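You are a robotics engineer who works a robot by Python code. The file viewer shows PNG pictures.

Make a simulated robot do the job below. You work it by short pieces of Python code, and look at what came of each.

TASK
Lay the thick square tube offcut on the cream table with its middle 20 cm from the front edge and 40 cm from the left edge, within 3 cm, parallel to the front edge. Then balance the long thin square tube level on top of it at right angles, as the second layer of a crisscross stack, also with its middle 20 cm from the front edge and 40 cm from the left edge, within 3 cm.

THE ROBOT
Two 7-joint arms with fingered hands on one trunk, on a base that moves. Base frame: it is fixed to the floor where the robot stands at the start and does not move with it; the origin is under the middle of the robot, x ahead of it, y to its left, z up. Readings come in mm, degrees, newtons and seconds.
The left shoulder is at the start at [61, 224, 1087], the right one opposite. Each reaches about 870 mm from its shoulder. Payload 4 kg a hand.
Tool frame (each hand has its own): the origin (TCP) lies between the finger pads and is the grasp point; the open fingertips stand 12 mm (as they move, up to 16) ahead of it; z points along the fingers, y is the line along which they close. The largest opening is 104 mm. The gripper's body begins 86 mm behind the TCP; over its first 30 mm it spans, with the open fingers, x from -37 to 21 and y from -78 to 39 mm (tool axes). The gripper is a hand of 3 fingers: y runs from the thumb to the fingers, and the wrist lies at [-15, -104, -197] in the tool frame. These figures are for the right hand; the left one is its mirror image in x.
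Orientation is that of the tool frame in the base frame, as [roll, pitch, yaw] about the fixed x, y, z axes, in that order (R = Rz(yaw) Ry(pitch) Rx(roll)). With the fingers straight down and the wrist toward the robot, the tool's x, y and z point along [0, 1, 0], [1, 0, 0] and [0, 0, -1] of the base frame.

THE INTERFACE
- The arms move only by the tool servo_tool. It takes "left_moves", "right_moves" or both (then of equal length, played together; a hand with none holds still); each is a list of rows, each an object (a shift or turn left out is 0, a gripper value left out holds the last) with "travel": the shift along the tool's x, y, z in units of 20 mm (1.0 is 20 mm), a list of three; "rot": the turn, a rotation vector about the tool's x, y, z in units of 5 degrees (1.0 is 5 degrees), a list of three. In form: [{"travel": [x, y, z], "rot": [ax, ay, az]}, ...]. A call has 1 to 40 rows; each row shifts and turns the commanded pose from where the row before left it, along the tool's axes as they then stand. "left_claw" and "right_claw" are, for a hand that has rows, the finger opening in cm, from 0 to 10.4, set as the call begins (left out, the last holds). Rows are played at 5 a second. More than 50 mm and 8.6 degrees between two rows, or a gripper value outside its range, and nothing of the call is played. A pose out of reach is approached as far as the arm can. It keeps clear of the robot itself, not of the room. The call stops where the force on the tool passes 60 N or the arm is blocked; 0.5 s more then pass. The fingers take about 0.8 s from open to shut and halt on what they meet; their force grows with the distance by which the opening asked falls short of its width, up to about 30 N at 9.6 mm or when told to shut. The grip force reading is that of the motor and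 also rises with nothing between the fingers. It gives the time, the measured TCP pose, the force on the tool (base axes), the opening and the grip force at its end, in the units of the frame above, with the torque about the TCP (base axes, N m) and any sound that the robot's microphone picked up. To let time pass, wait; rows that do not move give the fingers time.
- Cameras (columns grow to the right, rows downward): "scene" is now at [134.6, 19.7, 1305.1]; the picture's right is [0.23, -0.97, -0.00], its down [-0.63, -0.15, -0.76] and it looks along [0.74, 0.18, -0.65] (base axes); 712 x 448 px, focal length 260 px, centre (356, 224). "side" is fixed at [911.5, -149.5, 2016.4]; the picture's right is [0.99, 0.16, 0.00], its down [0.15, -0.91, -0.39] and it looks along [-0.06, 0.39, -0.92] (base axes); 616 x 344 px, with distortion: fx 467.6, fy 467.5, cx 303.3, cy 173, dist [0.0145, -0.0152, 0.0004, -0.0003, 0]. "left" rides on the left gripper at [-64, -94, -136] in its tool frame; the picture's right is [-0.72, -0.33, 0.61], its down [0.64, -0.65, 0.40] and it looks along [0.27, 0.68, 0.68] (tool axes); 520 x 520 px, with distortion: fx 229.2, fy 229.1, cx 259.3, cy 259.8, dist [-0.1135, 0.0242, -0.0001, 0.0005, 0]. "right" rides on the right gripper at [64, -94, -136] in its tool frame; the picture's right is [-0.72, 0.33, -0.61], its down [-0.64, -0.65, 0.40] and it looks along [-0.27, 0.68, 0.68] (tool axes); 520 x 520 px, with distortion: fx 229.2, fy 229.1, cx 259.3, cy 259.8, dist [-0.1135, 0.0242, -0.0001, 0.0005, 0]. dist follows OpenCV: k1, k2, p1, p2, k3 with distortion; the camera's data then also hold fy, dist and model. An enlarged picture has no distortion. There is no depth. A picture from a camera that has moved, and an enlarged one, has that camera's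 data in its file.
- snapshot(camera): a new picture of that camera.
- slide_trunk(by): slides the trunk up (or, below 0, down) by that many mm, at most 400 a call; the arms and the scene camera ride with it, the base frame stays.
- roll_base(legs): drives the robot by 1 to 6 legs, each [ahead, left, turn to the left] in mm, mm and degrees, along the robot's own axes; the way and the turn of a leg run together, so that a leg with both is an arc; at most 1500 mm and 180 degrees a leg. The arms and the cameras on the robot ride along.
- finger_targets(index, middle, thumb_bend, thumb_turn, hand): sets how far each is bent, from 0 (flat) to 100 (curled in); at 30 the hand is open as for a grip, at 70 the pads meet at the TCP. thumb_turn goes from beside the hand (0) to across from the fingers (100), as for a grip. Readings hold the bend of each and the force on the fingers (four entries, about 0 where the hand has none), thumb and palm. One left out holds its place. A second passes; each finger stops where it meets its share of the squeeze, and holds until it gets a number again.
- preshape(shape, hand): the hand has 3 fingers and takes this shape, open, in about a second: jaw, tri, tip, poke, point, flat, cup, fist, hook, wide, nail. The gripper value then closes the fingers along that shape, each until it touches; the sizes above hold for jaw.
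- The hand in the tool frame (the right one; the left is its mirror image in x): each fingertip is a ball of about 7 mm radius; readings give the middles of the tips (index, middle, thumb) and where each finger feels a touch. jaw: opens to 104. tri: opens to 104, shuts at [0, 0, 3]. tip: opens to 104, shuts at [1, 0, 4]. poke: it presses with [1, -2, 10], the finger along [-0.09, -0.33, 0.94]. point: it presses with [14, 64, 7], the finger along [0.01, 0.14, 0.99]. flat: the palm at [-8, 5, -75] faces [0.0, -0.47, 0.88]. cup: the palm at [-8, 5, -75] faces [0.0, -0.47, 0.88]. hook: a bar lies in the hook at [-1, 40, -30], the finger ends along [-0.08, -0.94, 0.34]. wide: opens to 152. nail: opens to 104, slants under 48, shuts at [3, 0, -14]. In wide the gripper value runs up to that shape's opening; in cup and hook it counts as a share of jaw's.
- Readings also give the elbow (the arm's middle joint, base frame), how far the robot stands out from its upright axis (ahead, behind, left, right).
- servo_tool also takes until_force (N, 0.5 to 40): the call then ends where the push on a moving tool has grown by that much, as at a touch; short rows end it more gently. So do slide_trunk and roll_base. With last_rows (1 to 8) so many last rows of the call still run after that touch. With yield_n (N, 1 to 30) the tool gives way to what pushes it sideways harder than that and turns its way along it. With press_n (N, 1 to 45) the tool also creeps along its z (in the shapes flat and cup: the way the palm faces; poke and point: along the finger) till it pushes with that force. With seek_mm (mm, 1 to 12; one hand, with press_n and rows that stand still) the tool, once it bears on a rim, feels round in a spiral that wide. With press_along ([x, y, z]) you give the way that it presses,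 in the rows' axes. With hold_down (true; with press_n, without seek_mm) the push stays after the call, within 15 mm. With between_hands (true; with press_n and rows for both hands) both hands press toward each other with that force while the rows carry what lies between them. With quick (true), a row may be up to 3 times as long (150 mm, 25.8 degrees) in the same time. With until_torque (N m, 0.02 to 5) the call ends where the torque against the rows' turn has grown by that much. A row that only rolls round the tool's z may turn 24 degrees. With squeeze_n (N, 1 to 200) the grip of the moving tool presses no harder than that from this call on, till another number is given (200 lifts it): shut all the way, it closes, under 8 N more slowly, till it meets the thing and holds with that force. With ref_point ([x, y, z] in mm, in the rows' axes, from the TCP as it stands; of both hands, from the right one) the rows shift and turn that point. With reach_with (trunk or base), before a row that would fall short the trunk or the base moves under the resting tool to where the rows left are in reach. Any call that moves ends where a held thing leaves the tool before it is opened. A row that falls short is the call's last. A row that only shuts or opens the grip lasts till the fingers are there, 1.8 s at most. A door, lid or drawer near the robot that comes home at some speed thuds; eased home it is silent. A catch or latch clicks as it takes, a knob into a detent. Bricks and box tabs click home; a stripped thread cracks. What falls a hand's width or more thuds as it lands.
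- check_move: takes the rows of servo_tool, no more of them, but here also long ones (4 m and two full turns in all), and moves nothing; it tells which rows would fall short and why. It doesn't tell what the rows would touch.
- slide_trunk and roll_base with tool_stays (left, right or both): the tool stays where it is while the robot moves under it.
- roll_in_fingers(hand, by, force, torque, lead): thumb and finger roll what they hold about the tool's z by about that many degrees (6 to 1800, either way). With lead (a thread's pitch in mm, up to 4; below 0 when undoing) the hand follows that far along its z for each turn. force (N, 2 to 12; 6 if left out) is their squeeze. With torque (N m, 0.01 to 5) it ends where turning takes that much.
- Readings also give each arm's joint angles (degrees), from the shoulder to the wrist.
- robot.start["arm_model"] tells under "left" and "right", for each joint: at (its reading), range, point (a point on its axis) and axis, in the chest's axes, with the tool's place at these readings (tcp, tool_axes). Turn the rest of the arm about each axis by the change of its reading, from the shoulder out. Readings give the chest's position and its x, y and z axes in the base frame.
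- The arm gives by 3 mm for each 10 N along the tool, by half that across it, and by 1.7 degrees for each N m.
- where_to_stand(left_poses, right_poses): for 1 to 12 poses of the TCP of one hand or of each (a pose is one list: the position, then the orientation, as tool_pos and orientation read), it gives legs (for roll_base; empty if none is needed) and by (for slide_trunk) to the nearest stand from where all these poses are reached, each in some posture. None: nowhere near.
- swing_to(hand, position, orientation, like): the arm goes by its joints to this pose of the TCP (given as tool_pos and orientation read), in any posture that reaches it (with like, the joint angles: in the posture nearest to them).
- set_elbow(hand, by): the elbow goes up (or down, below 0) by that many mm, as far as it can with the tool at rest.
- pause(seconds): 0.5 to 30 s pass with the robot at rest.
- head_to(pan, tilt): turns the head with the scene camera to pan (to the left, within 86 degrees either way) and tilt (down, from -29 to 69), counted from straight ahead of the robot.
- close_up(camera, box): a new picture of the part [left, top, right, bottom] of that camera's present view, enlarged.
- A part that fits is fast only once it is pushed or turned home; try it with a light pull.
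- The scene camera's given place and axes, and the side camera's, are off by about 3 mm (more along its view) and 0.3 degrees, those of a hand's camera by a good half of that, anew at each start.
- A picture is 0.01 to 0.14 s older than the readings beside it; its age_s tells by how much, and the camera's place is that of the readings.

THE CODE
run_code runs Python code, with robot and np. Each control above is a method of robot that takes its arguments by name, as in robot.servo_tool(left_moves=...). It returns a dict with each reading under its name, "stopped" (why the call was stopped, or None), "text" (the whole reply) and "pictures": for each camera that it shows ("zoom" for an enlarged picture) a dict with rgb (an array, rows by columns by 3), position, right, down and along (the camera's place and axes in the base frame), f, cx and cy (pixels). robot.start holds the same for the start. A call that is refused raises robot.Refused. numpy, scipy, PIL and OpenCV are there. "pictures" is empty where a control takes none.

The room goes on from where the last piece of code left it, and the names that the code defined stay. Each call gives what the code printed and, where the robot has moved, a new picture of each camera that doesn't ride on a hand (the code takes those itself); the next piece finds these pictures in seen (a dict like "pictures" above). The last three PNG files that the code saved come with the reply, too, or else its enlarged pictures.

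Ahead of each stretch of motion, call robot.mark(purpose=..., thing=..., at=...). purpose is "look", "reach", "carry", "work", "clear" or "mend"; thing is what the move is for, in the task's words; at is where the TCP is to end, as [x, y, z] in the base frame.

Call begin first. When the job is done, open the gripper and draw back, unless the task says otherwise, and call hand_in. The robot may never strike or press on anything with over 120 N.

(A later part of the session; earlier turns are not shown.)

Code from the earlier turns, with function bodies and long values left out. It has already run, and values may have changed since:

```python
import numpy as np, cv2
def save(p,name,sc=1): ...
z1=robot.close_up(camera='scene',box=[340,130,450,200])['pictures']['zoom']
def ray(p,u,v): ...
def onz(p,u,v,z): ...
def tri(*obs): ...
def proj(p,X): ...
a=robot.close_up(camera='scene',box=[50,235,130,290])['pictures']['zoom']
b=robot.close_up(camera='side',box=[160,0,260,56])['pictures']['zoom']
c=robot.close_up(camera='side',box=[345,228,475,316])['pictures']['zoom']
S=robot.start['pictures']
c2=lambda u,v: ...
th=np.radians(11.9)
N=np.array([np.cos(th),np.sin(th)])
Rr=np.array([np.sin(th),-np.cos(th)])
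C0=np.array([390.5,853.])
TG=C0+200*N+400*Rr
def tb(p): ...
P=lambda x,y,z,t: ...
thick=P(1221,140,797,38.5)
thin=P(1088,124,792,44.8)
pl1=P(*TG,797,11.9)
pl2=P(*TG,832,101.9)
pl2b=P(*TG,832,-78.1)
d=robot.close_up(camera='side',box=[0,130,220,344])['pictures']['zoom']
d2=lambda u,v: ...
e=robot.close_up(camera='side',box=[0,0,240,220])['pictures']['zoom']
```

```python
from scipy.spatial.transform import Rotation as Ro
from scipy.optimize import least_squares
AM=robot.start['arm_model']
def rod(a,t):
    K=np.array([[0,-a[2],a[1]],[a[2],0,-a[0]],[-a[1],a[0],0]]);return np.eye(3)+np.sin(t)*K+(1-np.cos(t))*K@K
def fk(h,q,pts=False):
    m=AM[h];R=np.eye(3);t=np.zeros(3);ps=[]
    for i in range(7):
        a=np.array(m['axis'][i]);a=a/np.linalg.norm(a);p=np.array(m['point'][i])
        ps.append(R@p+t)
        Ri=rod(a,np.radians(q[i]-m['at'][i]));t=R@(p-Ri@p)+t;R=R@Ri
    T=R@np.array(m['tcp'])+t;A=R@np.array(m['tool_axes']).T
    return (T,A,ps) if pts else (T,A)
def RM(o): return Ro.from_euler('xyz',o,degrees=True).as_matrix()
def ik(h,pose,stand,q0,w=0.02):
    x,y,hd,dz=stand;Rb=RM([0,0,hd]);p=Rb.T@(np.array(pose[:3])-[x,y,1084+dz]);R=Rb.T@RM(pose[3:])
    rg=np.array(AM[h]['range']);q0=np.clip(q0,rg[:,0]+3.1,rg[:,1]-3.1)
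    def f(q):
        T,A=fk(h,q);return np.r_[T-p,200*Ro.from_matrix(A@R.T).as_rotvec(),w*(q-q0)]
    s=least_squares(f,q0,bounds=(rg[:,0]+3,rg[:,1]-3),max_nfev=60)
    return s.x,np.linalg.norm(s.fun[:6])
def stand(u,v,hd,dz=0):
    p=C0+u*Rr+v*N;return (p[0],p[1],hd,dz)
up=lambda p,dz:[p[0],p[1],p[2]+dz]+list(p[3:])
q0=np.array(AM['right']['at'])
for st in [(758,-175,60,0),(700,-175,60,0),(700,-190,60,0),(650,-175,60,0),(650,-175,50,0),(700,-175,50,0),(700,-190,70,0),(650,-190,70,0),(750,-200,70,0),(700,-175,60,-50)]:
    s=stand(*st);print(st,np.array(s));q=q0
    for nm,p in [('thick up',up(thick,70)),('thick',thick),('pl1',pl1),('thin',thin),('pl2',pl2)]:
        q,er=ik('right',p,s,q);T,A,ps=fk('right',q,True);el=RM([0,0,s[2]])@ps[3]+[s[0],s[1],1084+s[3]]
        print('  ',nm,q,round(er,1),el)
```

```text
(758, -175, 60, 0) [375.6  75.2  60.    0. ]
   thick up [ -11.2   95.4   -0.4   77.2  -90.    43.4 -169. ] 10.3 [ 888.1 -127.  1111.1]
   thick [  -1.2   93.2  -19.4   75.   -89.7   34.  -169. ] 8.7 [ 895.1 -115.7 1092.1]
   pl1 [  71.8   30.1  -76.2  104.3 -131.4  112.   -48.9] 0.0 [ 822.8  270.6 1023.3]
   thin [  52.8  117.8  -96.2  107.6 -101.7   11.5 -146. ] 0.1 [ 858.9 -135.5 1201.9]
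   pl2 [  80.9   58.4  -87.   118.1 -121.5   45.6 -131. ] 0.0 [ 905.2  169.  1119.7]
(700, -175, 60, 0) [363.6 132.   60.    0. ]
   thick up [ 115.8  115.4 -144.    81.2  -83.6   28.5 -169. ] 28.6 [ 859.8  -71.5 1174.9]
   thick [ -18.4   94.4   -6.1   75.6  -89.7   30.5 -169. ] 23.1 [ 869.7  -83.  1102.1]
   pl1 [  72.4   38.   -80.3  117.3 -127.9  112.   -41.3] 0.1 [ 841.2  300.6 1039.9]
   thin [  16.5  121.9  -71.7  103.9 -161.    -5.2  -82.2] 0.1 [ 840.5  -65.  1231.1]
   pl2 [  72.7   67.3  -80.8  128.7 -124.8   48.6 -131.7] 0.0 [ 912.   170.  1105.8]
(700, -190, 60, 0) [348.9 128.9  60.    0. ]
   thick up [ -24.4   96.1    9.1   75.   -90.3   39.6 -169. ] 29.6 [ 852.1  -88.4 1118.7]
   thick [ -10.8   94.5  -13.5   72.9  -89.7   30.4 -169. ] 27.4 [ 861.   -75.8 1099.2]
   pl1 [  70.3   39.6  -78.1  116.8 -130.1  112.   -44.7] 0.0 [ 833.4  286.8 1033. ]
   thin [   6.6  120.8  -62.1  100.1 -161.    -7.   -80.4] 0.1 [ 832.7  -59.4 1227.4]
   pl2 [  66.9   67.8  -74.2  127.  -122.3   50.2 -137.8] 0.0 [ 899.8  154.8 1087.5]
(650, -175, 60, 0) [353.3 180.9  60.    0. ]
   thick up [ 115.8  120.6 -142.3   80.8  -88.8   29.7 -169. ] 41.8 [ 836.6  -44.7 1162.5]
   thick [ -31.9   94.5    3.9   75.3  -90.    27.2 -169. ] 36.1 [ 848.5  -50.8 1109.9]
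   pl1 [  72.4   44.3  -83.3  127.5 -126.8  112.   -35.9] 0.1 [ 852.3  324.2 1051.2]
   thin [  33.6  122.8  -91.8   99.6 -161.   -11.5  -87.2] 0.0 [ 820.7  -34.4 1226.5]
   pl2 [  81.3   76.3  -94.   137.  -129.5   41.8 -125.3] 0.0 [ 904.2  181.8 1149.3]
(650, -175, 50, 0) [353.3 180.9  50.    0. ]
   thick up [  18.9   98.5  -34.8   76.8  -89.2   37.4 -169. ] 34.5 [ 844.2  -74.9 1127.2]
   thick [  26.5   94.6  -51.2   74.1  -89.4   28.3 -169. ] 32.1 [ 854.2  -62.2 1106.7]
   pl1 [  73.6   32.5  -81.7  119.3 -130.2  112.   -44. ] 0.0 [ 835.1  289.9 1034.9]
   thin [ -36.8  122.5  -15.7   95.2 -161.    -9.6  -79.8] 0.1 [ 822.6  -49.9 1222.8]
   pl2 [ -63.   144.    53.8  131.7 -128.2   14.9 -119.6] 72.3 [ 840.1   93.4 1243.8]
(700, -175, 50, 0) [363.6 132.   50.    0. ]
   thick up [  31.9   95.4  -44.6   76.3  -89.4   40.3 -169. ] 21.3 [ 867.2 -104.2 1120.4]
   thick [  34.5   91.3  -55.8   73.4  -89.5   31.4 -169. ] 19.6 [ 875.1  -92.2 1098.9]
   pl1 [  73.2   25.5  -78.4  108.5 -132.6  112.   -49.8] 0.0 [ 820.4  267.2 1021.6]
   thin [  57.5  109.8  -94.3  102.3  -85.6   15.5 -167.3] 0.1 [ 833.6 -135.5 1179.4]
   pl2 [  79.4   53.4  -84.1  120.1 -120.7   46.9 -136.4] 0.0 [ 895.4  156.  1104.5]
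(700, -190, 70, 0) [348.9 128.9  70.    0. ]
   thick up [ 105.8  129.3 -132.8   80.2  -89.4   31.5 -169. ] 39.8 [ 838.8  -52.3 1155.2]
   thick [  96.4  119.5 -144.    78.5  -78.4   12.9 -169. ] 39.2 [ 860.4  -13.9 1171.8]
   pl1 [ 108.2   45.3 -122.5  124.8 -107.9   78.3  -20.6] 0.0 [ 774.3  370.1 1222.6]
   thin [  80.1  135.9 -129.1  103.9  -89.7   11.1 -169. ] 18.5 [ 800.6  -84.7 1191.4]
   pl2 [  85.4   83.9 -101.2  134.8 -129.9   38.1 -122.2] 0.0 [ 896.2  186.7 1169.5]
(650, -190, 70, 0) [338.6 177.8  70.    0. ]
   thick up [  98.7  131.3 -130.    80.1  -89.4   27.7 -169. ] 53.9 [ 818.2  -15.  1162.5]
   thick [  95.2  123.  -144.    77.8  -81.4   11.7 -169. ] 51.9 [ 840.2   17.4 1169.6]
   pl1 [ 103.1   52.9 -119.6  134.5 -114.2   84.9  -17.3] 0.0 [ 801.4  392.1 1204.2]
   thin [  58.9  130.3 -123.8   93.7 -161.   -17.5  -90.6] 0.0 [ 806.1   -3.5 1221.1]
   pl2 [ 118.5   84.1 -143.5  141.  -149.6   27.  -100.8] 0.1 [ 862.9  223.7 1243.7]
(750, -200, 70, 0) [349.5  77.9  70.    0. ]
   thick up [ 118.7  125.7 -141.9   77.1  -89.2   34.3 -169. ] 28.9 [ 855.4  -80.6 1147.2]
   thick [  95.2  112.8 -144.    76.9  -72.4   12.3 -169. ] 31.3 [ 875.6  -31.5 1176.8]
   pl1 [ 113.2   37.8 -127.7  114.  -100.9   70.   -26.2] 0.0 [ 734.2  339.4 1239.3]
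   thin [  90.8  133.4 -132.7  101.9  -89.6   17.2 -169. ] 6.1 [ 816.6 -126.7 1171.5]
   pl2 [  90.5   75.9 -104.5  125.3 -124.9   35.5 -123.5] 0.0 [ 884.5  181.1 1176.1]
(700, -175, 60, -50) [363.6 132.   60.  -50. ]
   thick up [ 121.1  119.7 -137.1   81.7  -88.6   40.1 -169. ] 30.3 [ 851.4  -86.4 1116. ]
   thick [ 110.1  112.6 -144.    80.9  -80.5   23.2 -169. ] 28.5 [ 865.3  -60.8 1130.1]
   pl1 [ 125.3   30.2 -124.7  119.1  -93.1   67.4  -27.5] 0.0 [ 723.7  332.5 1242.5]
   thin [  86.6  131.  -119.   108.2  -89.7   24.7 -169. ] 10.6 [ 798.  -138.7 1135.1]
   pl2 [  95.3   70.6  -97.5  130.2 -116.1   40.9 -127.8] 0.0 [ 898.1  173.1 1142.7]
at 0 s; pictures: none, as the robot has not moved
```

```python
import time
def ike(h,pose,st,q0,ez):
    x,y,hd,dz=st;Rb=RM([0,0,hd]);p=Rb.T@(np.array(pose[:3])-[x,y,1084+dz]);R=Rb.T@RM(pose[3:])
    def f(q):
        T,A,ps=fk(h,q,True);return np.r_[T-p,200*Ro.from_matrix(A@R.T).as_rotvec(),0.1*(ps[3][2]-ez)]
    s=least_squares(f,q0,method='lm',max_nfev=300)
    return s.x,np.linalg.norm(s.fun[:6])
def sweep(h,pose,st,ezs=(-120,-60,0,60,120)):
    for ez in ezs:
        q=np.array(AM[h]['at']) 
        q,_=ik(h,pose,st,q) if False else (q,0)
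        q,er=ike(h,pose,st,q,ez)
        q=(q+180)%360-180
        if h=='right' and q[5]<0: q[4]+=180;q[5]*=-1;q[6]+=180
        if h=='left' and q[5]>0: q[4]+=180;q[5]*=-1;q[6]+=180
        q=(q+180)%360-180
        print('     ez',ez,q.round(0),round(er,1))
t=time.time()
s=stand(740,-180,-25);print('L',np.array(s));sweep('left',thick,s)
for hd in (25,40):
    s=stand(740,-180,hd);print('hd',hd)
    print('L pl1');sweep('left',pl1,s)
    print('R thin');sweep('right',thin,s)
    print('R thin up');sweep('right',up(thin,100),s)
    print('R pl2');sweep('right',pl2,s)
s=stand(790,-190,55);print('single',np.array(s))
for nm,p in [('thick',thick),('pl1',pl1),('thin',thin),('pl2',pl2)]:
    print(nm);sweep('right',p,s)
print(time.time()-t)
```

```text
L [367.   91.8 -25.    0. ]
     ez -120 [ 60.  16.  20.  39. -30. -78.  55.] 0.1
     ez -60 [ 66.  39. -53.  40.  36. -77.  79.] 0.0
     ez 0 [ 81.  43. -99.  40.  73. -65.  88.] 0.0
     ez 60 [  96.   29. -164.   40.  136.  -45.   82.] 0.4
     ez 120 [  97.   29. -164.   41.  136.  -44.   83.] 1.8
hd 25
L pl1
     ez -120 [  8.  68. -20. 136.  43. -69.  42.] 0.0
     ez -60 [ 17.  79. -32. 136.  44. -61.  51.] 0.0
     ez 0 [ 34.  88. -54. 137.  42. -53.  62.] 0.0
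     ez 60 [-114.  128.   90.  129.   39.  -43.   70.] 0.0
     ez 120 [ 102.   86. -132.  137.   26.  -38.   92.] 0.0
R thin
     ez -120 [  41.   53.  -34.   85. -120.   60. -172.] 0.0
     ez -60 [  52.   62.  -54.   86. -111.   49. -165.] 0.0
     ez 0 [  67.   67.  -79.   86. -102.   37. -160.] 0.0
     ez 60 [  85.   67. -107.   86.  -91.   24. -157.] 0.0
     ez 120 [ 104.   57. -138.   85.  -59.    8. -173.] 0.0
R thin up
     ez -120 [  44.   48.  -17.   88. -123.   79. -175.] 0.0
     ez -60 [  51.   61.  -36.   89. -111.   67. -168.] 0.0
     ez 0 [  63.   69.  -57.   89. -102.   55. -164.] 0.0
     ez 60 [  80.   73.  -83.   90.  -92.   43. -163.] 0.0
     ez 120 [ 100.   71. -112.   89.  -78.   31. -164.] 0.0
R pl2
     ez -120 [  66.    5.  -59.   86. -122.   68. -173.] 0.0
     ez -60 [  77.   11.  -71.   87. -112.   56. -167.] 0.0
     ez 0 [  88.   14.  -82.   87. -103.   45. -162.] 0.0
     ez 60 [ 100.   14.  -95.   87.  -93.   32. -159.] 0.0
     ez 120 [ 113.   11. -109.   87.  -75.   18. -163.] 0.0
hd 40
L pl1
     ez -120 [ 38.  58. -46. 126.  44. -68.  41.] 0.0
     ez -60 [ 50.  65. -62. 126.  46. -60.  50.] 0.0
     ez 0 [ 66.  69. -80. 127.  45. -52.  60.] 0.0
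     ez 60 [-96. 149.  79. 118.  47. -39.  66.] 0.0
     ez 120 [ 102.   63. -122.  126.   34.  -35.   89.] 0.0
R thin
     ez -120 [  14.   66.  -10.   96. -118.   60. -170.] 0.0
     ez -60 [  20.   78.  -26.   96. -111.   49. -163.] 0.0
     ez 0 [  35.   87.  -51.   97. -105.   38. -158.] 0.0
     ez 60 [  69.   91.  -94.   98. -101.   25. -152.] 0.0
     ez 120 [ 103.   84. -140.   97.  -96.   10. -145.] 0.0
R thin up
     ez -120 [  19.   63.    3.   99. -118.   78. -172.] 0.0
     ez -60 [  20.   76.   -9.   99. -109.   67. -167.] 0.0
     ez 0 [  27.   87.  -25.  100. -101.   55. -163.] 0.0
     ez 60 [  51.   96.  -58.  101.  -93.   44. -161.] 0.0
     ez 120 [ 102.   97. -119.  101.  -85.   31. -162.] 0.0
R pl2
     ez -120 [  61.   25.  -57.  102. -124.   69. -162.] 0.0
     ez -60 [  71.   30.  -69.  102. -118.   58. -155.] 0.0
     ez 0 [  82.   33.  -82.  102. -113.   47. -148.] 0.0
     ez 60 [  94.   34.  -95.  102. -109.   36. -142.] 0.0
     ez 120 [ 107.   31. -109.  102. -106.   23. -134.] 0.0
single [367.5  40.8  55.    0. ]
thick
     ez -120 [  18.   64.    3.   66. -121.   61.  179.] 0.0
     ez -60 [  21.   77.  -20.   66. -103.   49. -175.] 0.0
     ez 0 [  36.   87.  -53.   67.  -86.   36. -173.] 0.0
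     ez 60 [  73.   90. -109.   68.  -59.   23.  178.] 0.0
     ez 120 [-82. 151.   7.  56.  44.  24. 116.] 0.6
pl1
     ez -120 [  64.   16.  -63.   90. -149.  115.  -68.] 0.0
     ez -60 [  75.   21.  -76.   91. -134.  108.  -57.] 0.0
     ez 0 [  86.   22.  -89.   91. -121.   98.  -49.] 0.0
     ez 60 [  98.   21. -102.   91. -109.   86.  -44.] 0.0
     ez 120 [ 112.   16. -118.   90.  -95.   71.  -41.] 0.0
thin
     ez -120 [ -11.   67.   13.  101. -120.   60. -166.] 0.0
     ez -60 [ -14.   79.    6.  101. -114.   50. -159.] 0.0
     ez 0 [ -15.   91.   -3.  101. -109.   38. -153.] 0.0
     ez 60 [  -1.  103.  -27.  102. -104.   26. -146.] 0.0
     ez 120 [ -59.  121.   18.   98.  -98.   11. -138.] 0.0
pl2
     ez -120 [  55.   36.  -51.  105. -126.   69. -157.] 0.0
     ez -60 [  66.   43.  -65.  105. -120.   59. -150.] 0.0
     ez 0 [  77.   47.  -79.  105. -116.   49. -143.] 0.0
     ez 60 [  90.   47.  -95.  105. -113.   38. -136.] 0.0
     ez 120 [ 104.   44. -112.  105. -112.   26. -126.] 0.0
7.158605575561523
at 0 s; pictures: none, as the robot has not moved
```

```python
sA=stand(748,-182,-27);print(sA)
def arc(cur,tg):
    dlt=np.radians(tg[2]-cur[2]);dv=RM([0,0,-cur[2]])[:2,:2]@(np.array(tg[:2])-np.array(cur[:2]))
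    if abs(dlt)<1e-6: return [float(dv[0]),float(dv[1]),0.]
    V=np.array([[np.sin(dlt),-(1-np.cos(dlt))],[1-np.cos(dlt),np.sin(dlt)]])/dlt
    w=np.linalg.solve(V,dv);return [float(w[0]),float(w[1]),float(np.degrees(dlt))]
leg=arc(robot.start['robot x, y, heading'],sA);print(leg)
robot.mark(purpose='reach',thing='thick square tube offcut',at=[1221,140,800])
r=robot.roll_base(legs=[leg]);print(r['text'])
```

```text
(np.float64(366.6520953881554), np.float64(83.54611740168309), -27, 0)
[339.3900156345002, 169.84718246826316, -27.100000000000005]
t: 3.1
left_tool_pos: [890.4, 292.4, 1009.1]
left_orientation: [-179.8, 0.0, 63.1]
left_force: [0.3, 0.7, 0.0]
left_ft_torque: [0.01, 0.0, -0.01]
left_width: 103.5
left_finger_force: 0.1
left_shape: jaw
left_bend: [30.0, 30.0, 30.0, 97.0]
left_finger forces: [0.1, 0.0, 0.0, 0.0, 0.0, 0.0]
left_fingertips: [[-5.0, 58.1, 2.4], [11.7, 59.1, 3.5], [0.5, -58.9, 2.1]]
left_joint angles: [-26.2, 74.4, 57.4, 132.0, 86.3, -88.2, 23.5]
left_elbow: [624.9, 558.4, 1033.6]
right_tool_pos: [699.8, -504.8, 1008.4]
right_orientation: [-179.9, 0.1, 63.0]
right_force: [0.0, 0.4, 0.4]
right_ft_torque: [0.04, 0.01, -0.01]
right_width: 103.5
right_finger_force: 0.1
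right_shape: jaw
right_bend: [30.0, 30.0, 30.0, 97.0]
right_finger forces: [0.1, 0.0, 0.1, 0.1, 0.0, 0.1]
right_fingertips: [[6.6, 58.0, 2.8], [-10.6, 59.2, 4.4], [0.2, -59.0, 2.1]]
right_joint angles: [42.0, 89.0, -22.3, 109.0, -100.7, 74.0, -147.1]
right_elbow: [291.1, -470.3, 1120.0]
trunk travel left (down, up): [-500.0, 440.0]
robot x, y, heading: [374.9, 79.6, -27.0]
stands out: [634.0, 331.0, 602.0, 596.0]
chest position: [374.2, 80.3, 1084.1]
chest axes: [[0.891, -0.4541, -0.0011], [0.4541, 0.891, -0.0001], [0.001, -0.0004, 1.0]]
head pan, tilt: [13.3, 40.1]
at 3 s; pictures: scene, side
```

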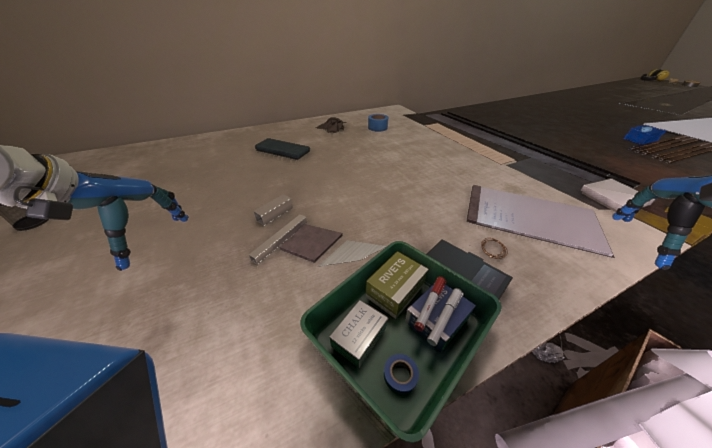

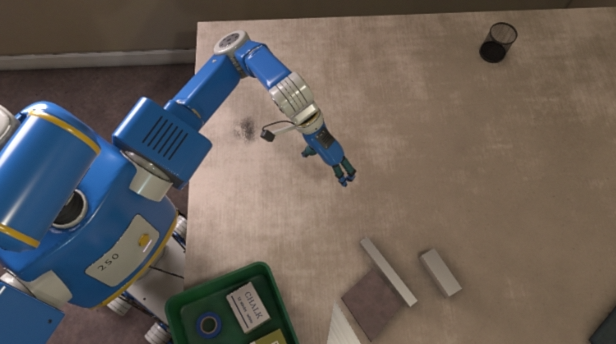

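```python
z3=robot.close_up(camera='scene',box=[238,190,358,270])['pictures']['zoom'];save(z3,'z3.png',2)
L=robot.snapshot(camera='left')['pictures']['left'];save(L,'l.png',1.5)
uv=proj(L,[[1150,130,790]])[0];print(uv)
z4=robot.close_up(camera='left',box=[int(uv[0]-55),int(uv[1]-55),int(uv[0]+55),int(uv[1]+55)])['pictures']['zoom'];save(z4,'z4.png',2)
print(z3['rgb'].shape,z4['rgb'].shape)
```

```text
[285.5 219.6]
(448, 712, 3) (520, 520, 3)
at 3 s; pictures: z3.png, l.png, z4.png
```

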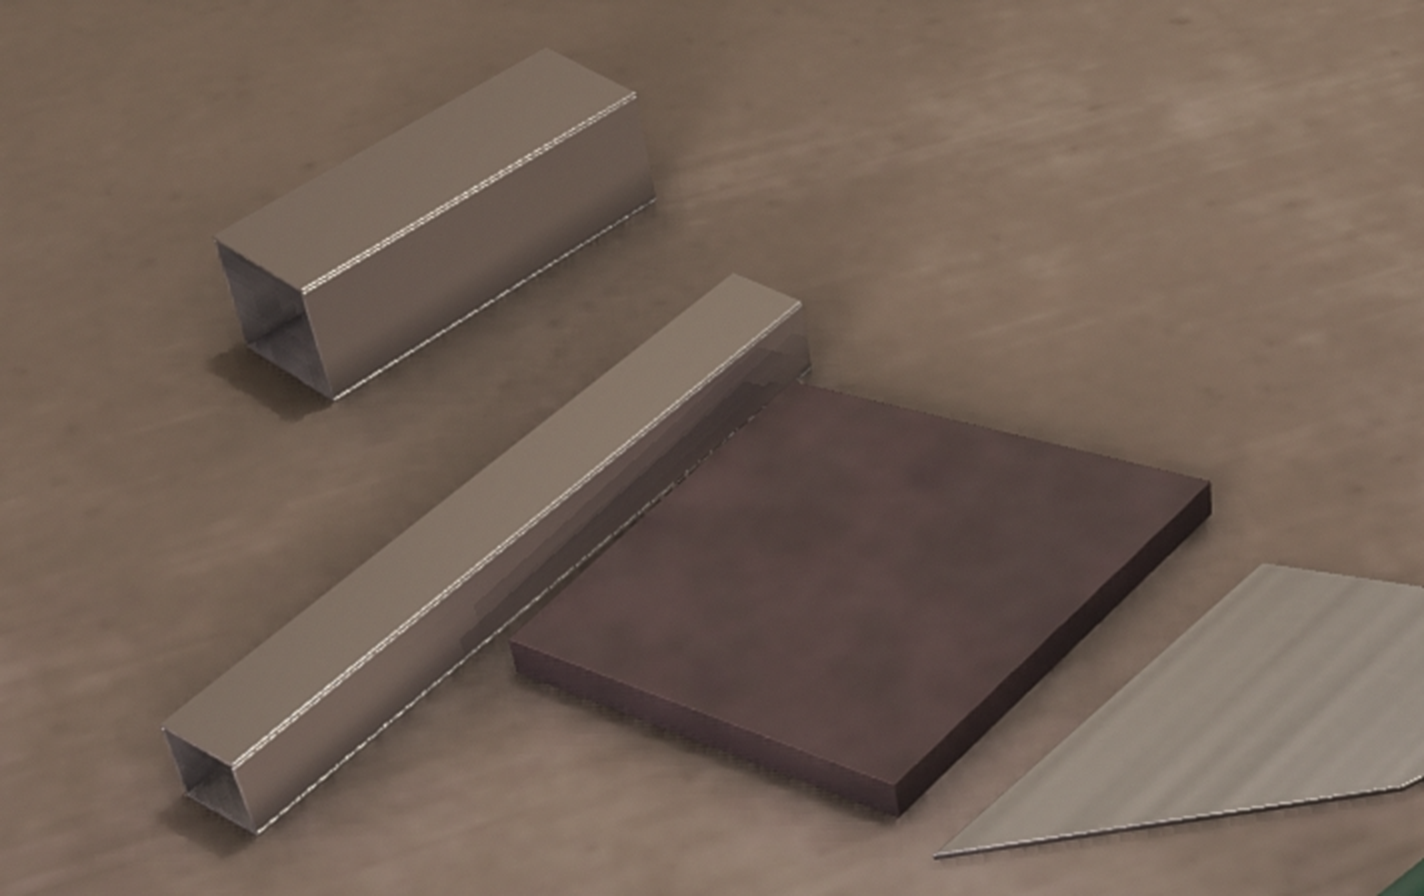

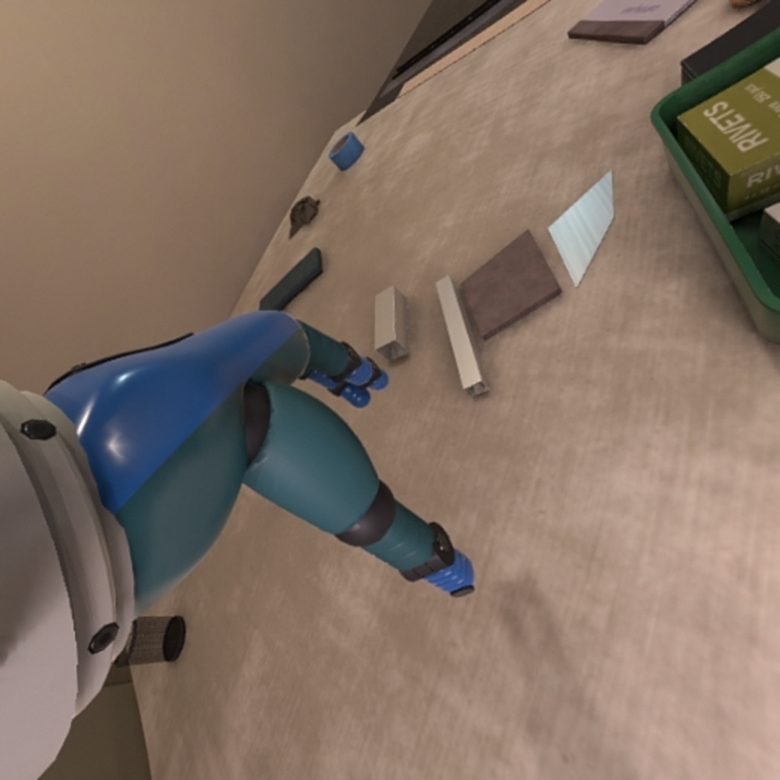

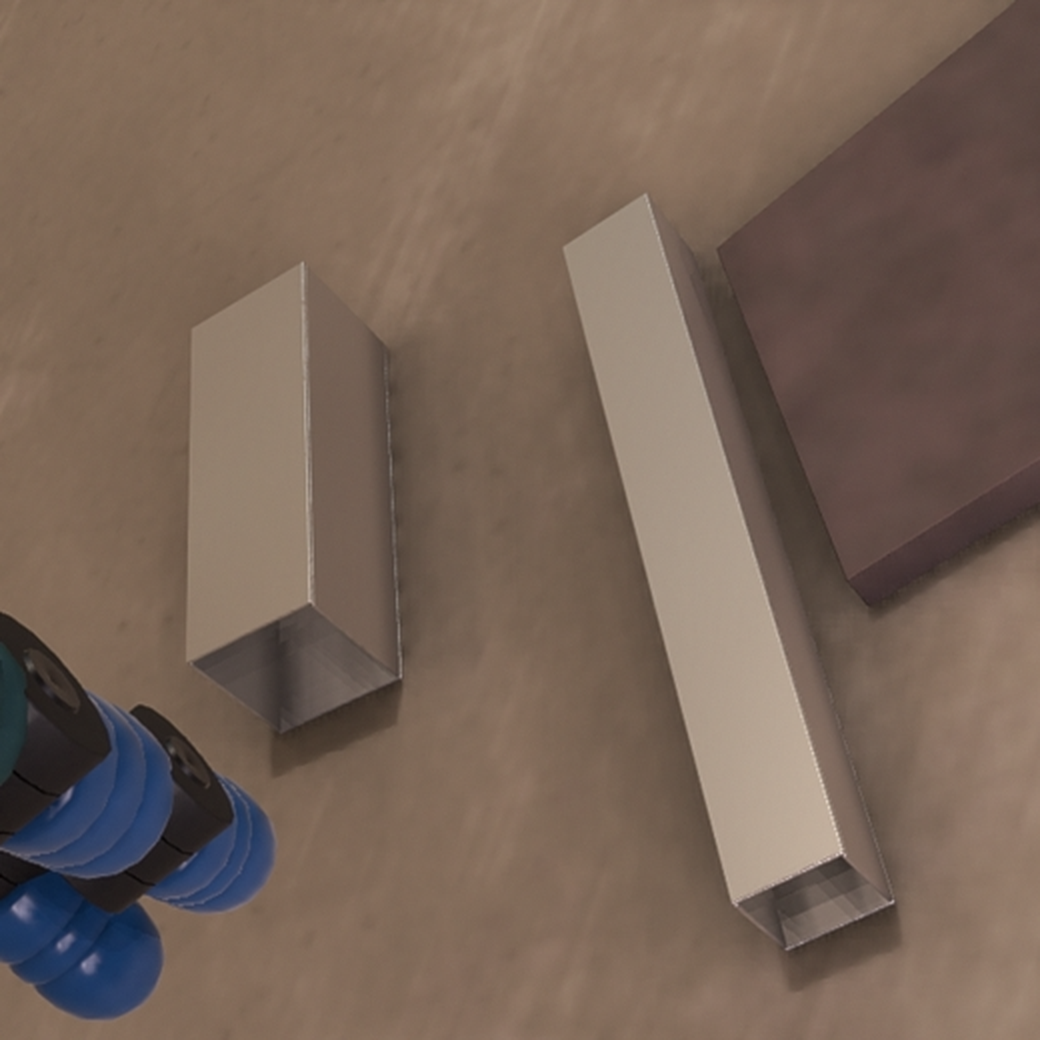

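```python
H=lambda p:(lambda u,v:(p,(u+.5)/2-.5,(v+.5)/2-.5))
s3,l4=H(z3),H(z4)
pts={'thick NL':[s3(303,291),l4(311,603),c2(710,214)],'thick FL':[s3(216,238),l4(188,662),c2(806,158)],'thick NR':[s3(636,94),l4(303,262),c2(923,538)],'thick FR':[s3(548,48),l4(192,330),c2(1022,475)],
'thick bNL':[s3(333,401),l4(401,679),c2(682,241)],'thick bNR':[s3(656,201),l4(389,353),c2(892,555)],
'thin NL':[s3(233,767),l4(843,853),c2(224,110)],'thin FL':[s3(163,728),l4(733,903),c2(281,69)],'thin NR':[s3(802,302),l4(647,193),c2(616,616)],'thin FR':[s3(735,273),l4(563,247),c2(675,572)],
'thin bNL':[s3(257,834),l4(895,903),c2(217,123)],
'plate a':[s3(510,643),l4(848,579),c2(323,316)],'plate b':[s3(803,381),l4(718,250),c2(552,594)],'plate ab':[s3(517,674),l4(869,605)]}
X={}
for k,v in pts.items():
    X[k],res=tri(*v);print(k,X[k],res,'| s+l',*tri(*v[:2]))
for t in ('thick','thin'):
    cs=[X[t+' '+k] for k in ('NL','FL','NR','FR')];ax=(cs[2]+cs[3]-cs[0]-cs[1])/2
    print(t,np.mean(cs,0),np.linalg.norm(ax),np.degrees(np.arctan2(ax[1],ax[0]))+90,np.linalg.norm(cs[0]-cs[1]),np.linalg.norm(cs[2]-cs[3]))
print([ [onz(*pts[k][i],815) for k in ('thick NL','thick FL','thick NR','thick FR')] for i in range(3)])
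```

```text
thick NL [1167.4  172.4  820.7] [4.4, 1.9, 4.3] | s+l [1173.8  170.   815. ] [2.1, 2.1]
thick FL [1197.6  196.4  820.8] [4.5, 2.1, 4.1] | s+l [1205.1  194.5  814.6] [2.4, 2.4]
thick NR [1240.5   80.1  821.4] [4.4, 2.6, 3.4] | s+l [1246.1   77.4  817.1] [2.9, 2.9]
thick FR [1271.   104.8  821.4] [4.6, 2.4, 3.5] | s+l [1278.5  102.1  816.2] [2.8, 2.8]
thick bNL [1167.   172.6  782.2] [4.1, 2.1, 3.8] | s+l [1173.1  170.5  776.4] [2.1, 2.1]
thick bNR [1242.    80.6  780.2] [3.9, 1.6, 3.7] | s+l [1248.    77.7  775.2] [1.8, 1.8]
thin NL [1007.7  185.8  805.8] [3.9, 1.9, 3.8] | s+l [1012.6  183.7  799.3] [1.5, 1.5]
thin FL [1025.   202.7  805.4] [4.1, 2.1, 4.2] | s+l [1030.6  200.7  798.4] [1.6, 1.6]
thin NR [1149.1   42.3  806.9] [4.4, 2.3, 3.7] | s+l [1154.2   38.8  802. ] [2.5, 2.5]
thin FR [1166.8   59.1  806.7] [4.4, 2.3, 3.6] | s+l [1172.2   55.9  801.8] [2.5, 2.5]
thin bNL [1007.3  186.3  783. ] [4.3, 1.8, 4.7] | s+l [1012.   183.8  776.1] [1.2, 1.2]
plate a [1048.6  125.   792.5] [4.2, 2.4, 4.1] | s+l [1052.6  122.2  787.4] [2.2, 2.2]
plate b [1131.2   46.9  793.4] [5.6, 2.2, 4.6] | s+l [1140.2   41.9  784.8] [2.0, 2.0]
plate ab [1052.4  122.4  776.5] [2.2, 2.2] | s+l [1052.4  122.4  776.5] [2.2, 2.2]
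thick [1219.1  138.4  821.1] 117.57815802308298 38.540148687460096 38.608179781372165 39.25360392502309
thin [1087.1  122.4  806.2] 201.60684022368335 44.6080985243793 24.218266229523703 24.449795696037036
[[array([1170.3,  169.9,  815. ]), array([1200.5,  194.1,  815. ]), array([1244.1,   77.5,  815. ]), array([1275.1,  102. ,  815. ])], [array([1176.9,  169.2,  815. ]), array([1208.5,  193.8,  815. ]), array([1254.2,   74.4,  815. ]), array([1285.4,  100.1,  815. ])], [array([1169.2,  178.4,  815. ]), array([1199.4,  202.4,  815. ]), array([1242.9,   84.7,  815. ]), array([1273.4,  109.8,  815. ])]]
at 3 s; pictures: none, as the robot has not moved
```

```python
from scipy.spatial.transform import Slerp
def pose_of(r,h): return np.array(r[h+'_tool_pos'],float),RM(r[h+'_orientation'])
def bez(cp,t):
    cp=[np.array(c,float) for c in cp]
    while len(cp)>1: cp=[(1-t)*a+t*b for a,b in zip(cp[:-1],cp[1:])]
    return cp[0]
def path(p0,R0,cps,R1,n=None,vmax=42,wmax=7.5,rs=(0,1),ease=(True,True)):
    cp=[p0]+list(cps);ts=np.linspace(0,1,400);pp=np.array([bez(cp,t) for t in ts])
    sl=np.r_[0,np.cumsum(np.linalg.norm(np.diff(pp,axis=0),axis=1))];Lt=max(sl[-1],1e-6)
    rv=Ro.from_matrix(R0.T@R1).as_rotvec()
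    for nn in ([n] if n else range(2,41)):
        v=np.ones(nn);ramp=[0.35,0.7]
        for i,k in enumerate(ramp):
            if ease[0] and i<nn: v[i]=min(v[i],k)
            if ease[1] and i<nn: v[-1-i]=min(v[-1-i],k)
        s=np.r_[0,np.cumsum(v)]/v.sum()
        ps=np.array([[np.interp(x*Lt,sl,pp[:,j]) for j in range(3)] for x in s])
        f=np.clip((s-rs[0])/(rs[1]-rs[0]),0,1)
        if np.diff(s).max()*Lt<=vmax and np.diff(f).max()*np.degrees(np.linalg.norm(rv))<=wmax: break
    Rs=[R0@Ro.from_rotvec(rv*x).as_matrix() for x in f]
    return ps,Rs
def rows(ps,Rs):
    return [{'travel':(Rs[i].T@(ps[i+1]-ps[i])/20).tolist(),'rot':(np.degrees(Ro.from_matrix(Rs[i].T@Rs[i+1]).as_rotvec())/5).tolist()} for i in range(len(ps)-1)]
RD=lambda t:RM([180,0,90+t])
p0,R0=pose_of(r,'left')
ps,Rs=path(p0,R0,[[1160,170,985],[1221,138,885]],RD(38.5),rs=(0,0.95))
rw=rows(ps,Rs);print(len(rw));print(ps)
ext=rows(np.array([ps[-1],[1221,138,800]]),[Rs[-1]]*2)
print(robot.check_move(left_moves=rw+ext)['text'])
```

```text
12
[[ 890.4  292.4 1009.1]
 [ 902.8  286.8 1007.9]
 [ 927.7  275.5 1005.3]
 [ 963.1  259.3 1000.7]
 [ 998.3  243.2  994.9]
 [1033.3  227.1  987.8]
 [1068.   211.1  979. ]
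 [1102.1  195.3  968.1]
 [1135.4  179.7  954.5]
 [1167.1  164.6  937.2]
 [1196.1  150.6  915.1]
 [1213.6  141.8  895.9]
 [1221.   138.   885. ]]
every row is in reach
left fingertips at the last pose, as now bent (base frame): [[1269.0, 168.0, 799.0], [1259.0, 182.0, 798.0], [1174.0, 100.0, 800.0]]
at 3 s; pictures: scene, side
```

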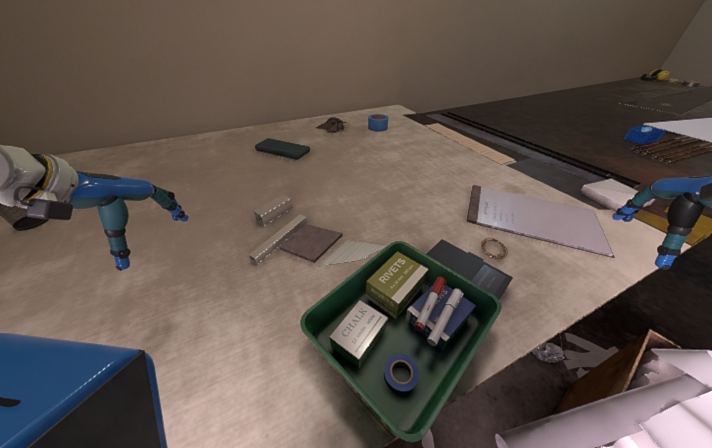

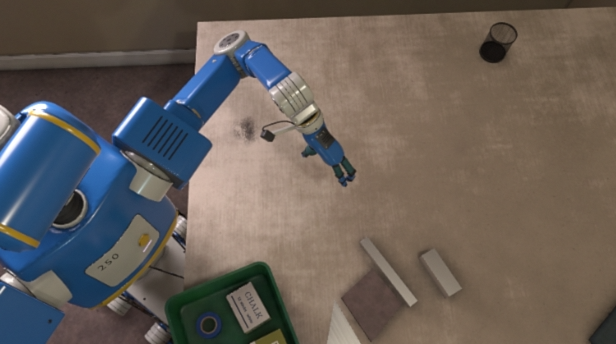

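```python
robot.mark(purpose='reach',thing='thick square tube offcut',at=[1221,138,802])
r=robot.servo_tool(left_moves=rw,left_claw=7.6)
def show(r,h):
    print('stopped',r['stopped'],'t',r['t'])
    for k in r:
        if k.startswith(h+'_') or k in('robot x, y, heading','chest position') or 'sound' in k: print(' ',k,r[k])
show(r,'left')
L=robot.snapshot(camera='left')['pictures']['left'];save(L,'l.png',1.5)
uv=proj(L,[[1221,138,800]])[0];print(uv)
z5=robot.close_up(camera='left',box=[int(uv[0]-90),int(uv[1]-90),int(uv[0]+90),int(uv[1]+90)])['pictures']['zoom'];save(z5,'z5.png',2)
```

```text
stopped None t 6.6
  left_tool_pos [1218.4, 134.6, 885.0]
  left_orientation [179.9, 0.0, 128.5]
  left_force [-0.5, 0.3, 0.3]
  left_ft_torque [0.02, -0.02, 0.01]
  left_width 75.6
  left_finger_force 0.0
  left_shape jaw
  left_bend [41.0, 41.0, 42.0, 99.0]
  left_finger forces [0.0, 0.0, 0.0, 0.0, 0.1, 0.0]
  left_fingertips [[-6.5, 44.9, 4.3], [10.9, 45.6, 4.6], [-0.1, -46.5, 2.7]]
  left_joint angles [64.0, 47.8, -39.5, 56.0, 31.0, -92.1, 75.3]
  left_elbow [868.9, 268.3, 1039.5]
  robot x, y, heading [374.8, 79.5, -27.0]
  chest position [375.8, 80.3, 1082.4]
[314.8 323.7]
at 7 s; pictures: scene, side, l.png, z5.png
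```

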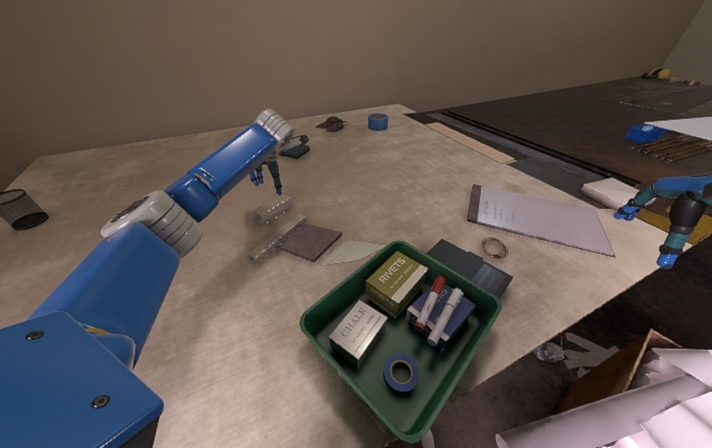

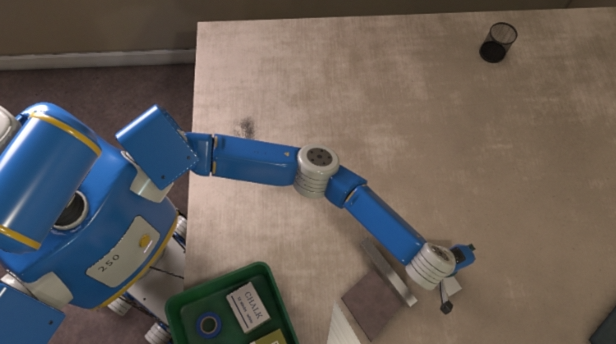

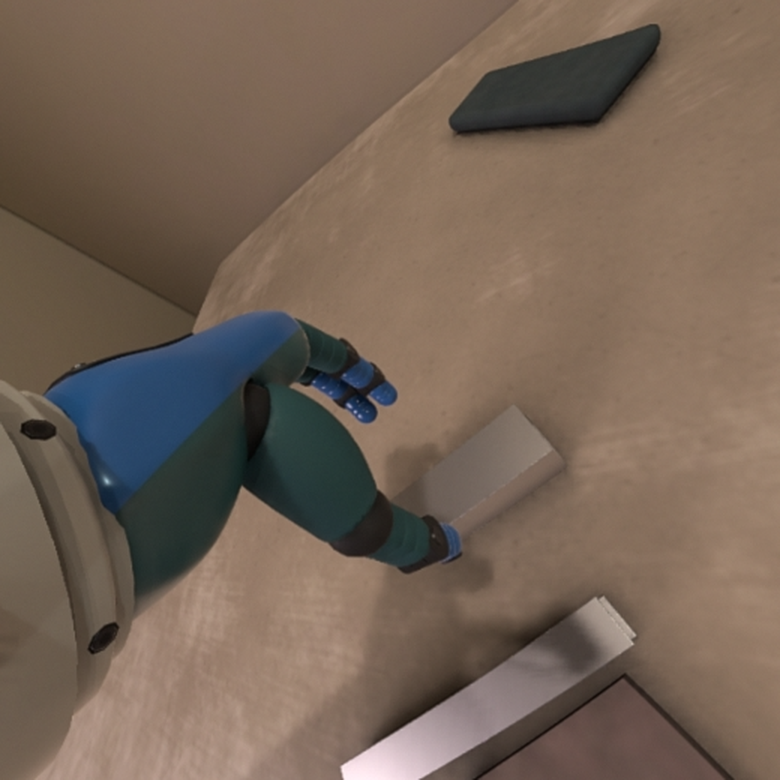

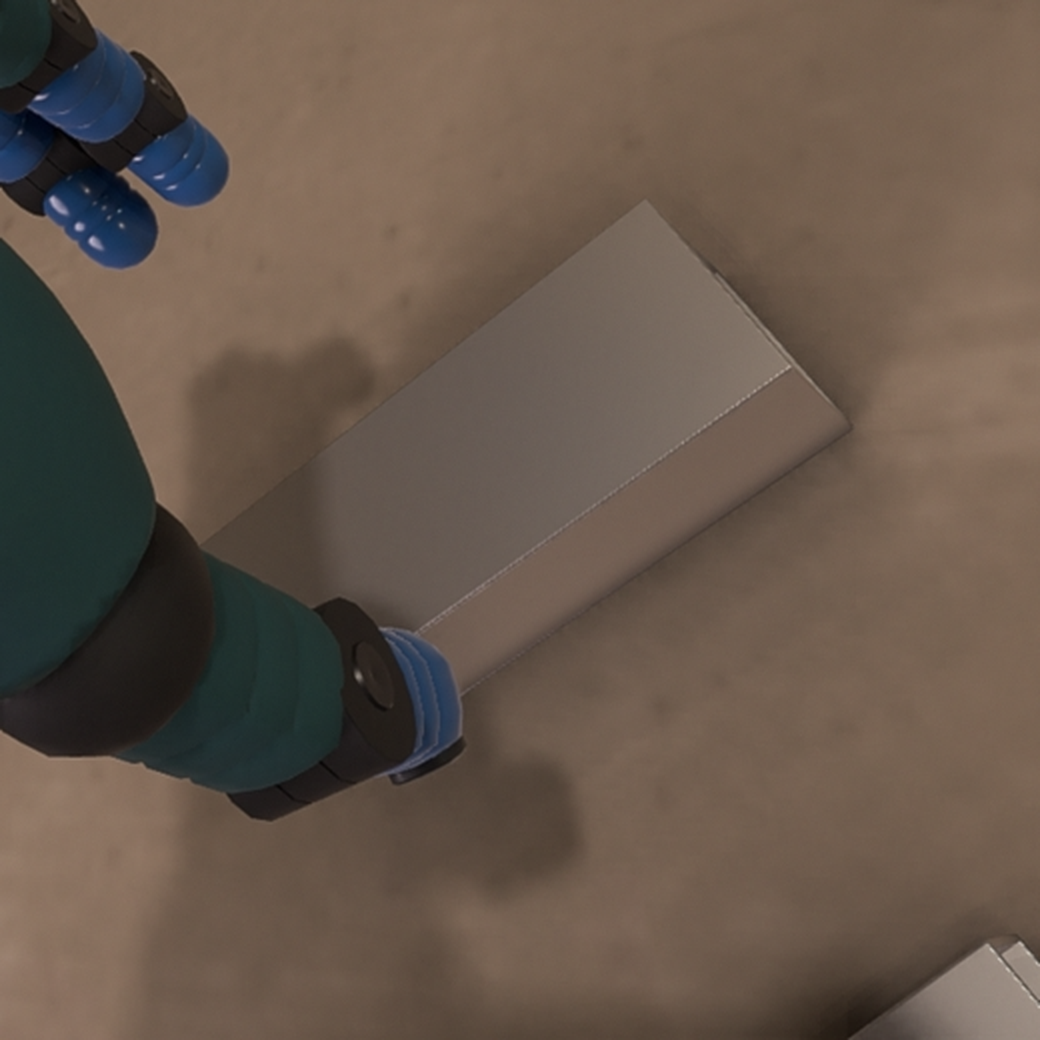

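```python
z6=robot.close_up(camera='left',box=[215,370,520,520])['pictures']['zoom'];save(z6,'z6.png',2)
z7=robot.close_up(camera='left',box=[365,385,455,475])['pictures']['zoom'];save(z7,'z7.png',2)
l5=H(z5)
for k,uv in [('thick FR',(646,200)),('thick NR',(791,365)),('thick bNR',(852,427))]:
    print(k,tri(l5(*uv),pts[k][1]),tri(l5(*uv),pts[k][0]),tri(l5(*uv),*pts[k]))
```

```text
thick FR (array([1271.1,  104.2,  823.4]), [1.0, 1.0]) (array([1271.9,  103.4,  818.1]), [1.9, 1.9]) (array([1271.3,  104.7,  821.2]), [0.4, 4.4, 2.5, 3.7])
thick NR (array([1241.1,   79.4,  823.7]), [0.6, 0.6]) (array([1242.2,   79. ,  816.9]), [1.7, 1.7]) (array([1241. ,   79.9,  821.1]), [0.5, 4.3, 2.6, 3.5])
thick bNR (array([1241.6,   80.1,  782. ]), [0.5, 0.5]) (array([1242.1,   79.1,  777.7]), [1.6, 1.6]) (array([1241.9,   80.5,  780.2]), [0.4, 3.8, 1.6, 3.8])
at 7 s; pictures: z6.png, z7.png
```

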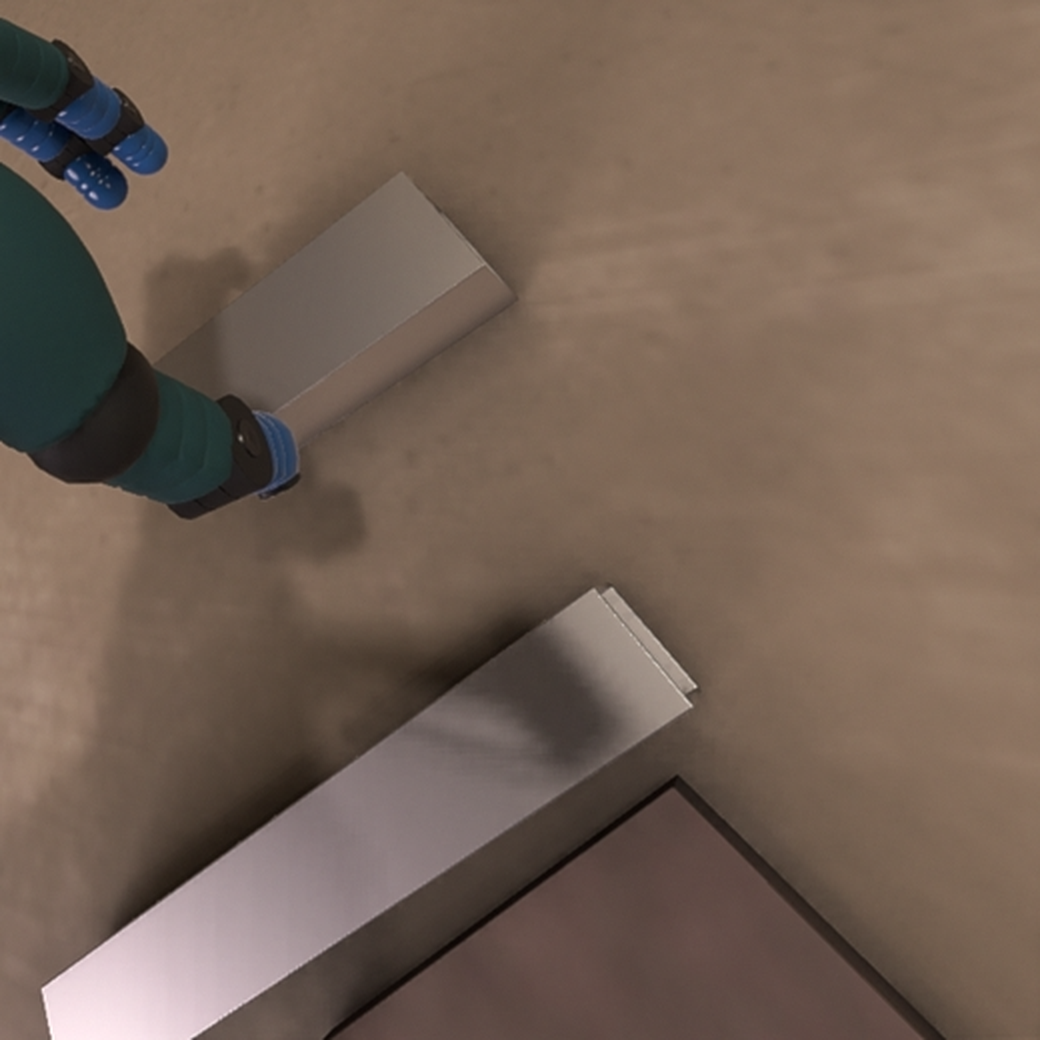

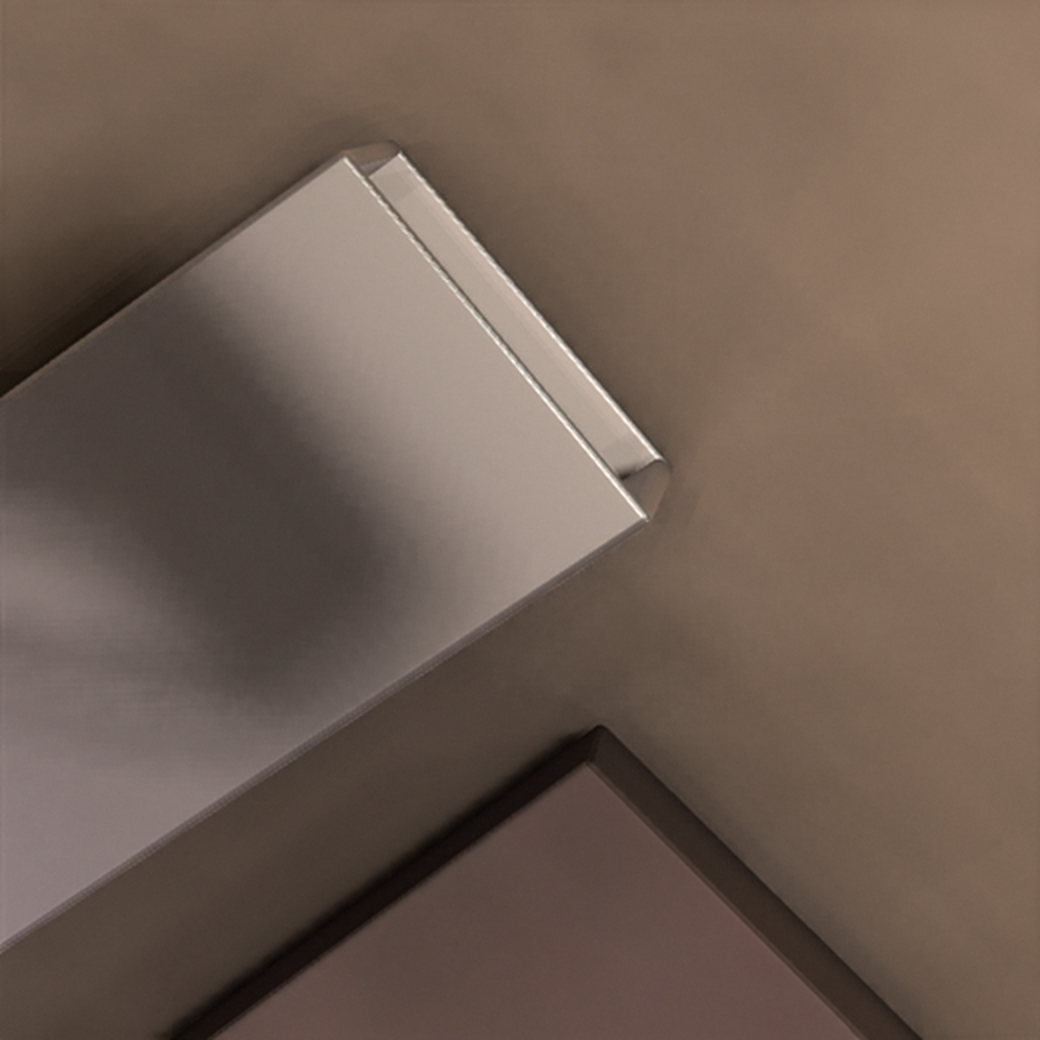

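```python
l6,l7=H(z6),H(z7)
OBS=[]
def add(cam,k,o): OBS.append((cam,k,o))
for k,v in pts.items():
    for cam,o in zip(('scene','left','side'),v): add(cam,k,o)
for k,uv in [('thick FR',(646,200)),('thick NR',(791,365)),('thick bNR',(852,427))]: add('left',k,l5(*uv))
add('left','thin FR',l7(342,152));add('left','thin NR',l7(650,524));add('left','plate b',l7(588,760));add('left','plate bb',l7(602,725));add('left','thin FL',l6(41,988))
for k,uv in [('thick NL',(244,156)),('thick FL',(217,134)),('thick NR',(394,125)),('thick bNL',(241,209)),('thick bNR',(388,177)),('thin NL',(175,290)),('thin FL',(155,276)),('thin NR',(436,210)),('thin bNL',(174,325)),('plate a',(285,290))]: add('scene',k,(z1,*uv))
add('scene','corner',(a,192,281));add('side','corner',(b,232.5,137))
CAMS=['scene','side','left','right']
def model(x):
    zt=x[0];M={}
    for t,o in (('thick',1),('thin',6)):
        cx,cy,an,Ln,W=x[o:o+5];an=np.radians(an);n=np.array([np.cos(an),np.sin(an),0]);rr=np.array([np.sin(an),-np.cos(an),0])
        for nf,sn in (('N',-1),('F',1)):
            for lr,sr in (('L',-1),('R',1)):
                p=np.array([cx,cy,zt])+sn*n*W/2+sr*rr*Ln/2
                M[f'{t} b{nf}{lr}']=p;M[f'{t} {nf}{lr}']=p+[0,0,W]
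    M['plate a']=np.array([x[11],x[12],zt+x[15]]);M['plate ab']=np.array([x[11],x[12],zt]);M['plate b']=np.array([x[13],x[14],zt+x[15]]);M['plate bb']=np.array([x[13],x[14],zt])
    M['corner']=np.array([x[16],x[17],zt])
    return M
def corr(p,e):
    A=np.array([p['right'],p['down'],p['along']],float).T;q=dict(p)
    q['position']=np.array(p['position'])+A@e[:3];B=A@Ro.from_rotvec(np.radians(e[3:])).as_matrix()
    q['right'],q['down'],q['along']=B.T;return q
SIG={'scene':[2,2,4,.2,.2,.2],'side':[2,2,4,.2,.2,.2],'left':[1.2,1.2,2.4,.12,.12,.12],'right':[1.2,1.2,2.4,.12,.12,.12]}
def resid(x):
    M=model(x);E={c_:x[18+6*i:24+6*i] for i,c_ in enumerate(CAMS)};out=[]
    for cam,k,(p,u,v) in OBS:
        o,dd=ray(corr(p,E[cam]),u,v);w=M[k]-o;out+=list(np.cross(w,dd)/(0.35+0.0005*np.linalg.norm(w)))
    for c_ in CAMS: out+=list(E[c_]/SIG[c_])
    return np.array(out)
x0=np.r_[778,1220,138,38.5,118,40,1087,122,44.7,202,25,1049,125,1131,47,12,391,852,np.zeros(24)]
sol=least_squares(resid,x0,loss='soft_l1');xs=sol.x
sd=np.sqrt(np.diag(np.linalg.inv(sol.jac.T@sol.jac)))
print(xs[:18]);print(sd[:18]);print(np.round(xs[18:].reshape(4,6),2).tolist());print(np.sqrt(np.mean(sol.fun**2)))
```

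```text
[ 781.  1219.5  136.2   38.8  118.3   39.  1087.3  120.1   44.7  203.
   24.1 1048.1  122.7 1132.    44.8   10.8  390.5  843.5]
[1.9 0.6 0.7 0.2 0.4 0.3 0.6 0.7 0.1 0.5 0.3 0.7 0.8 0.8 0.8 0.6 1.5 2.1]
[[-0.8, -0.66, -3.06, 0.14, 0.04, -0.11], [-0.2, 0.73, -1.77, -0.24, -0.07, -0.0], [1.27, -0.17, -0.73, -0.05, 0.17, 0.09], [0.0, 0.0, 0.0, 0.0, 0.0, 0.0]]
0.451117592738332
at 7 s; pictures: none, as the robot has not moved
```

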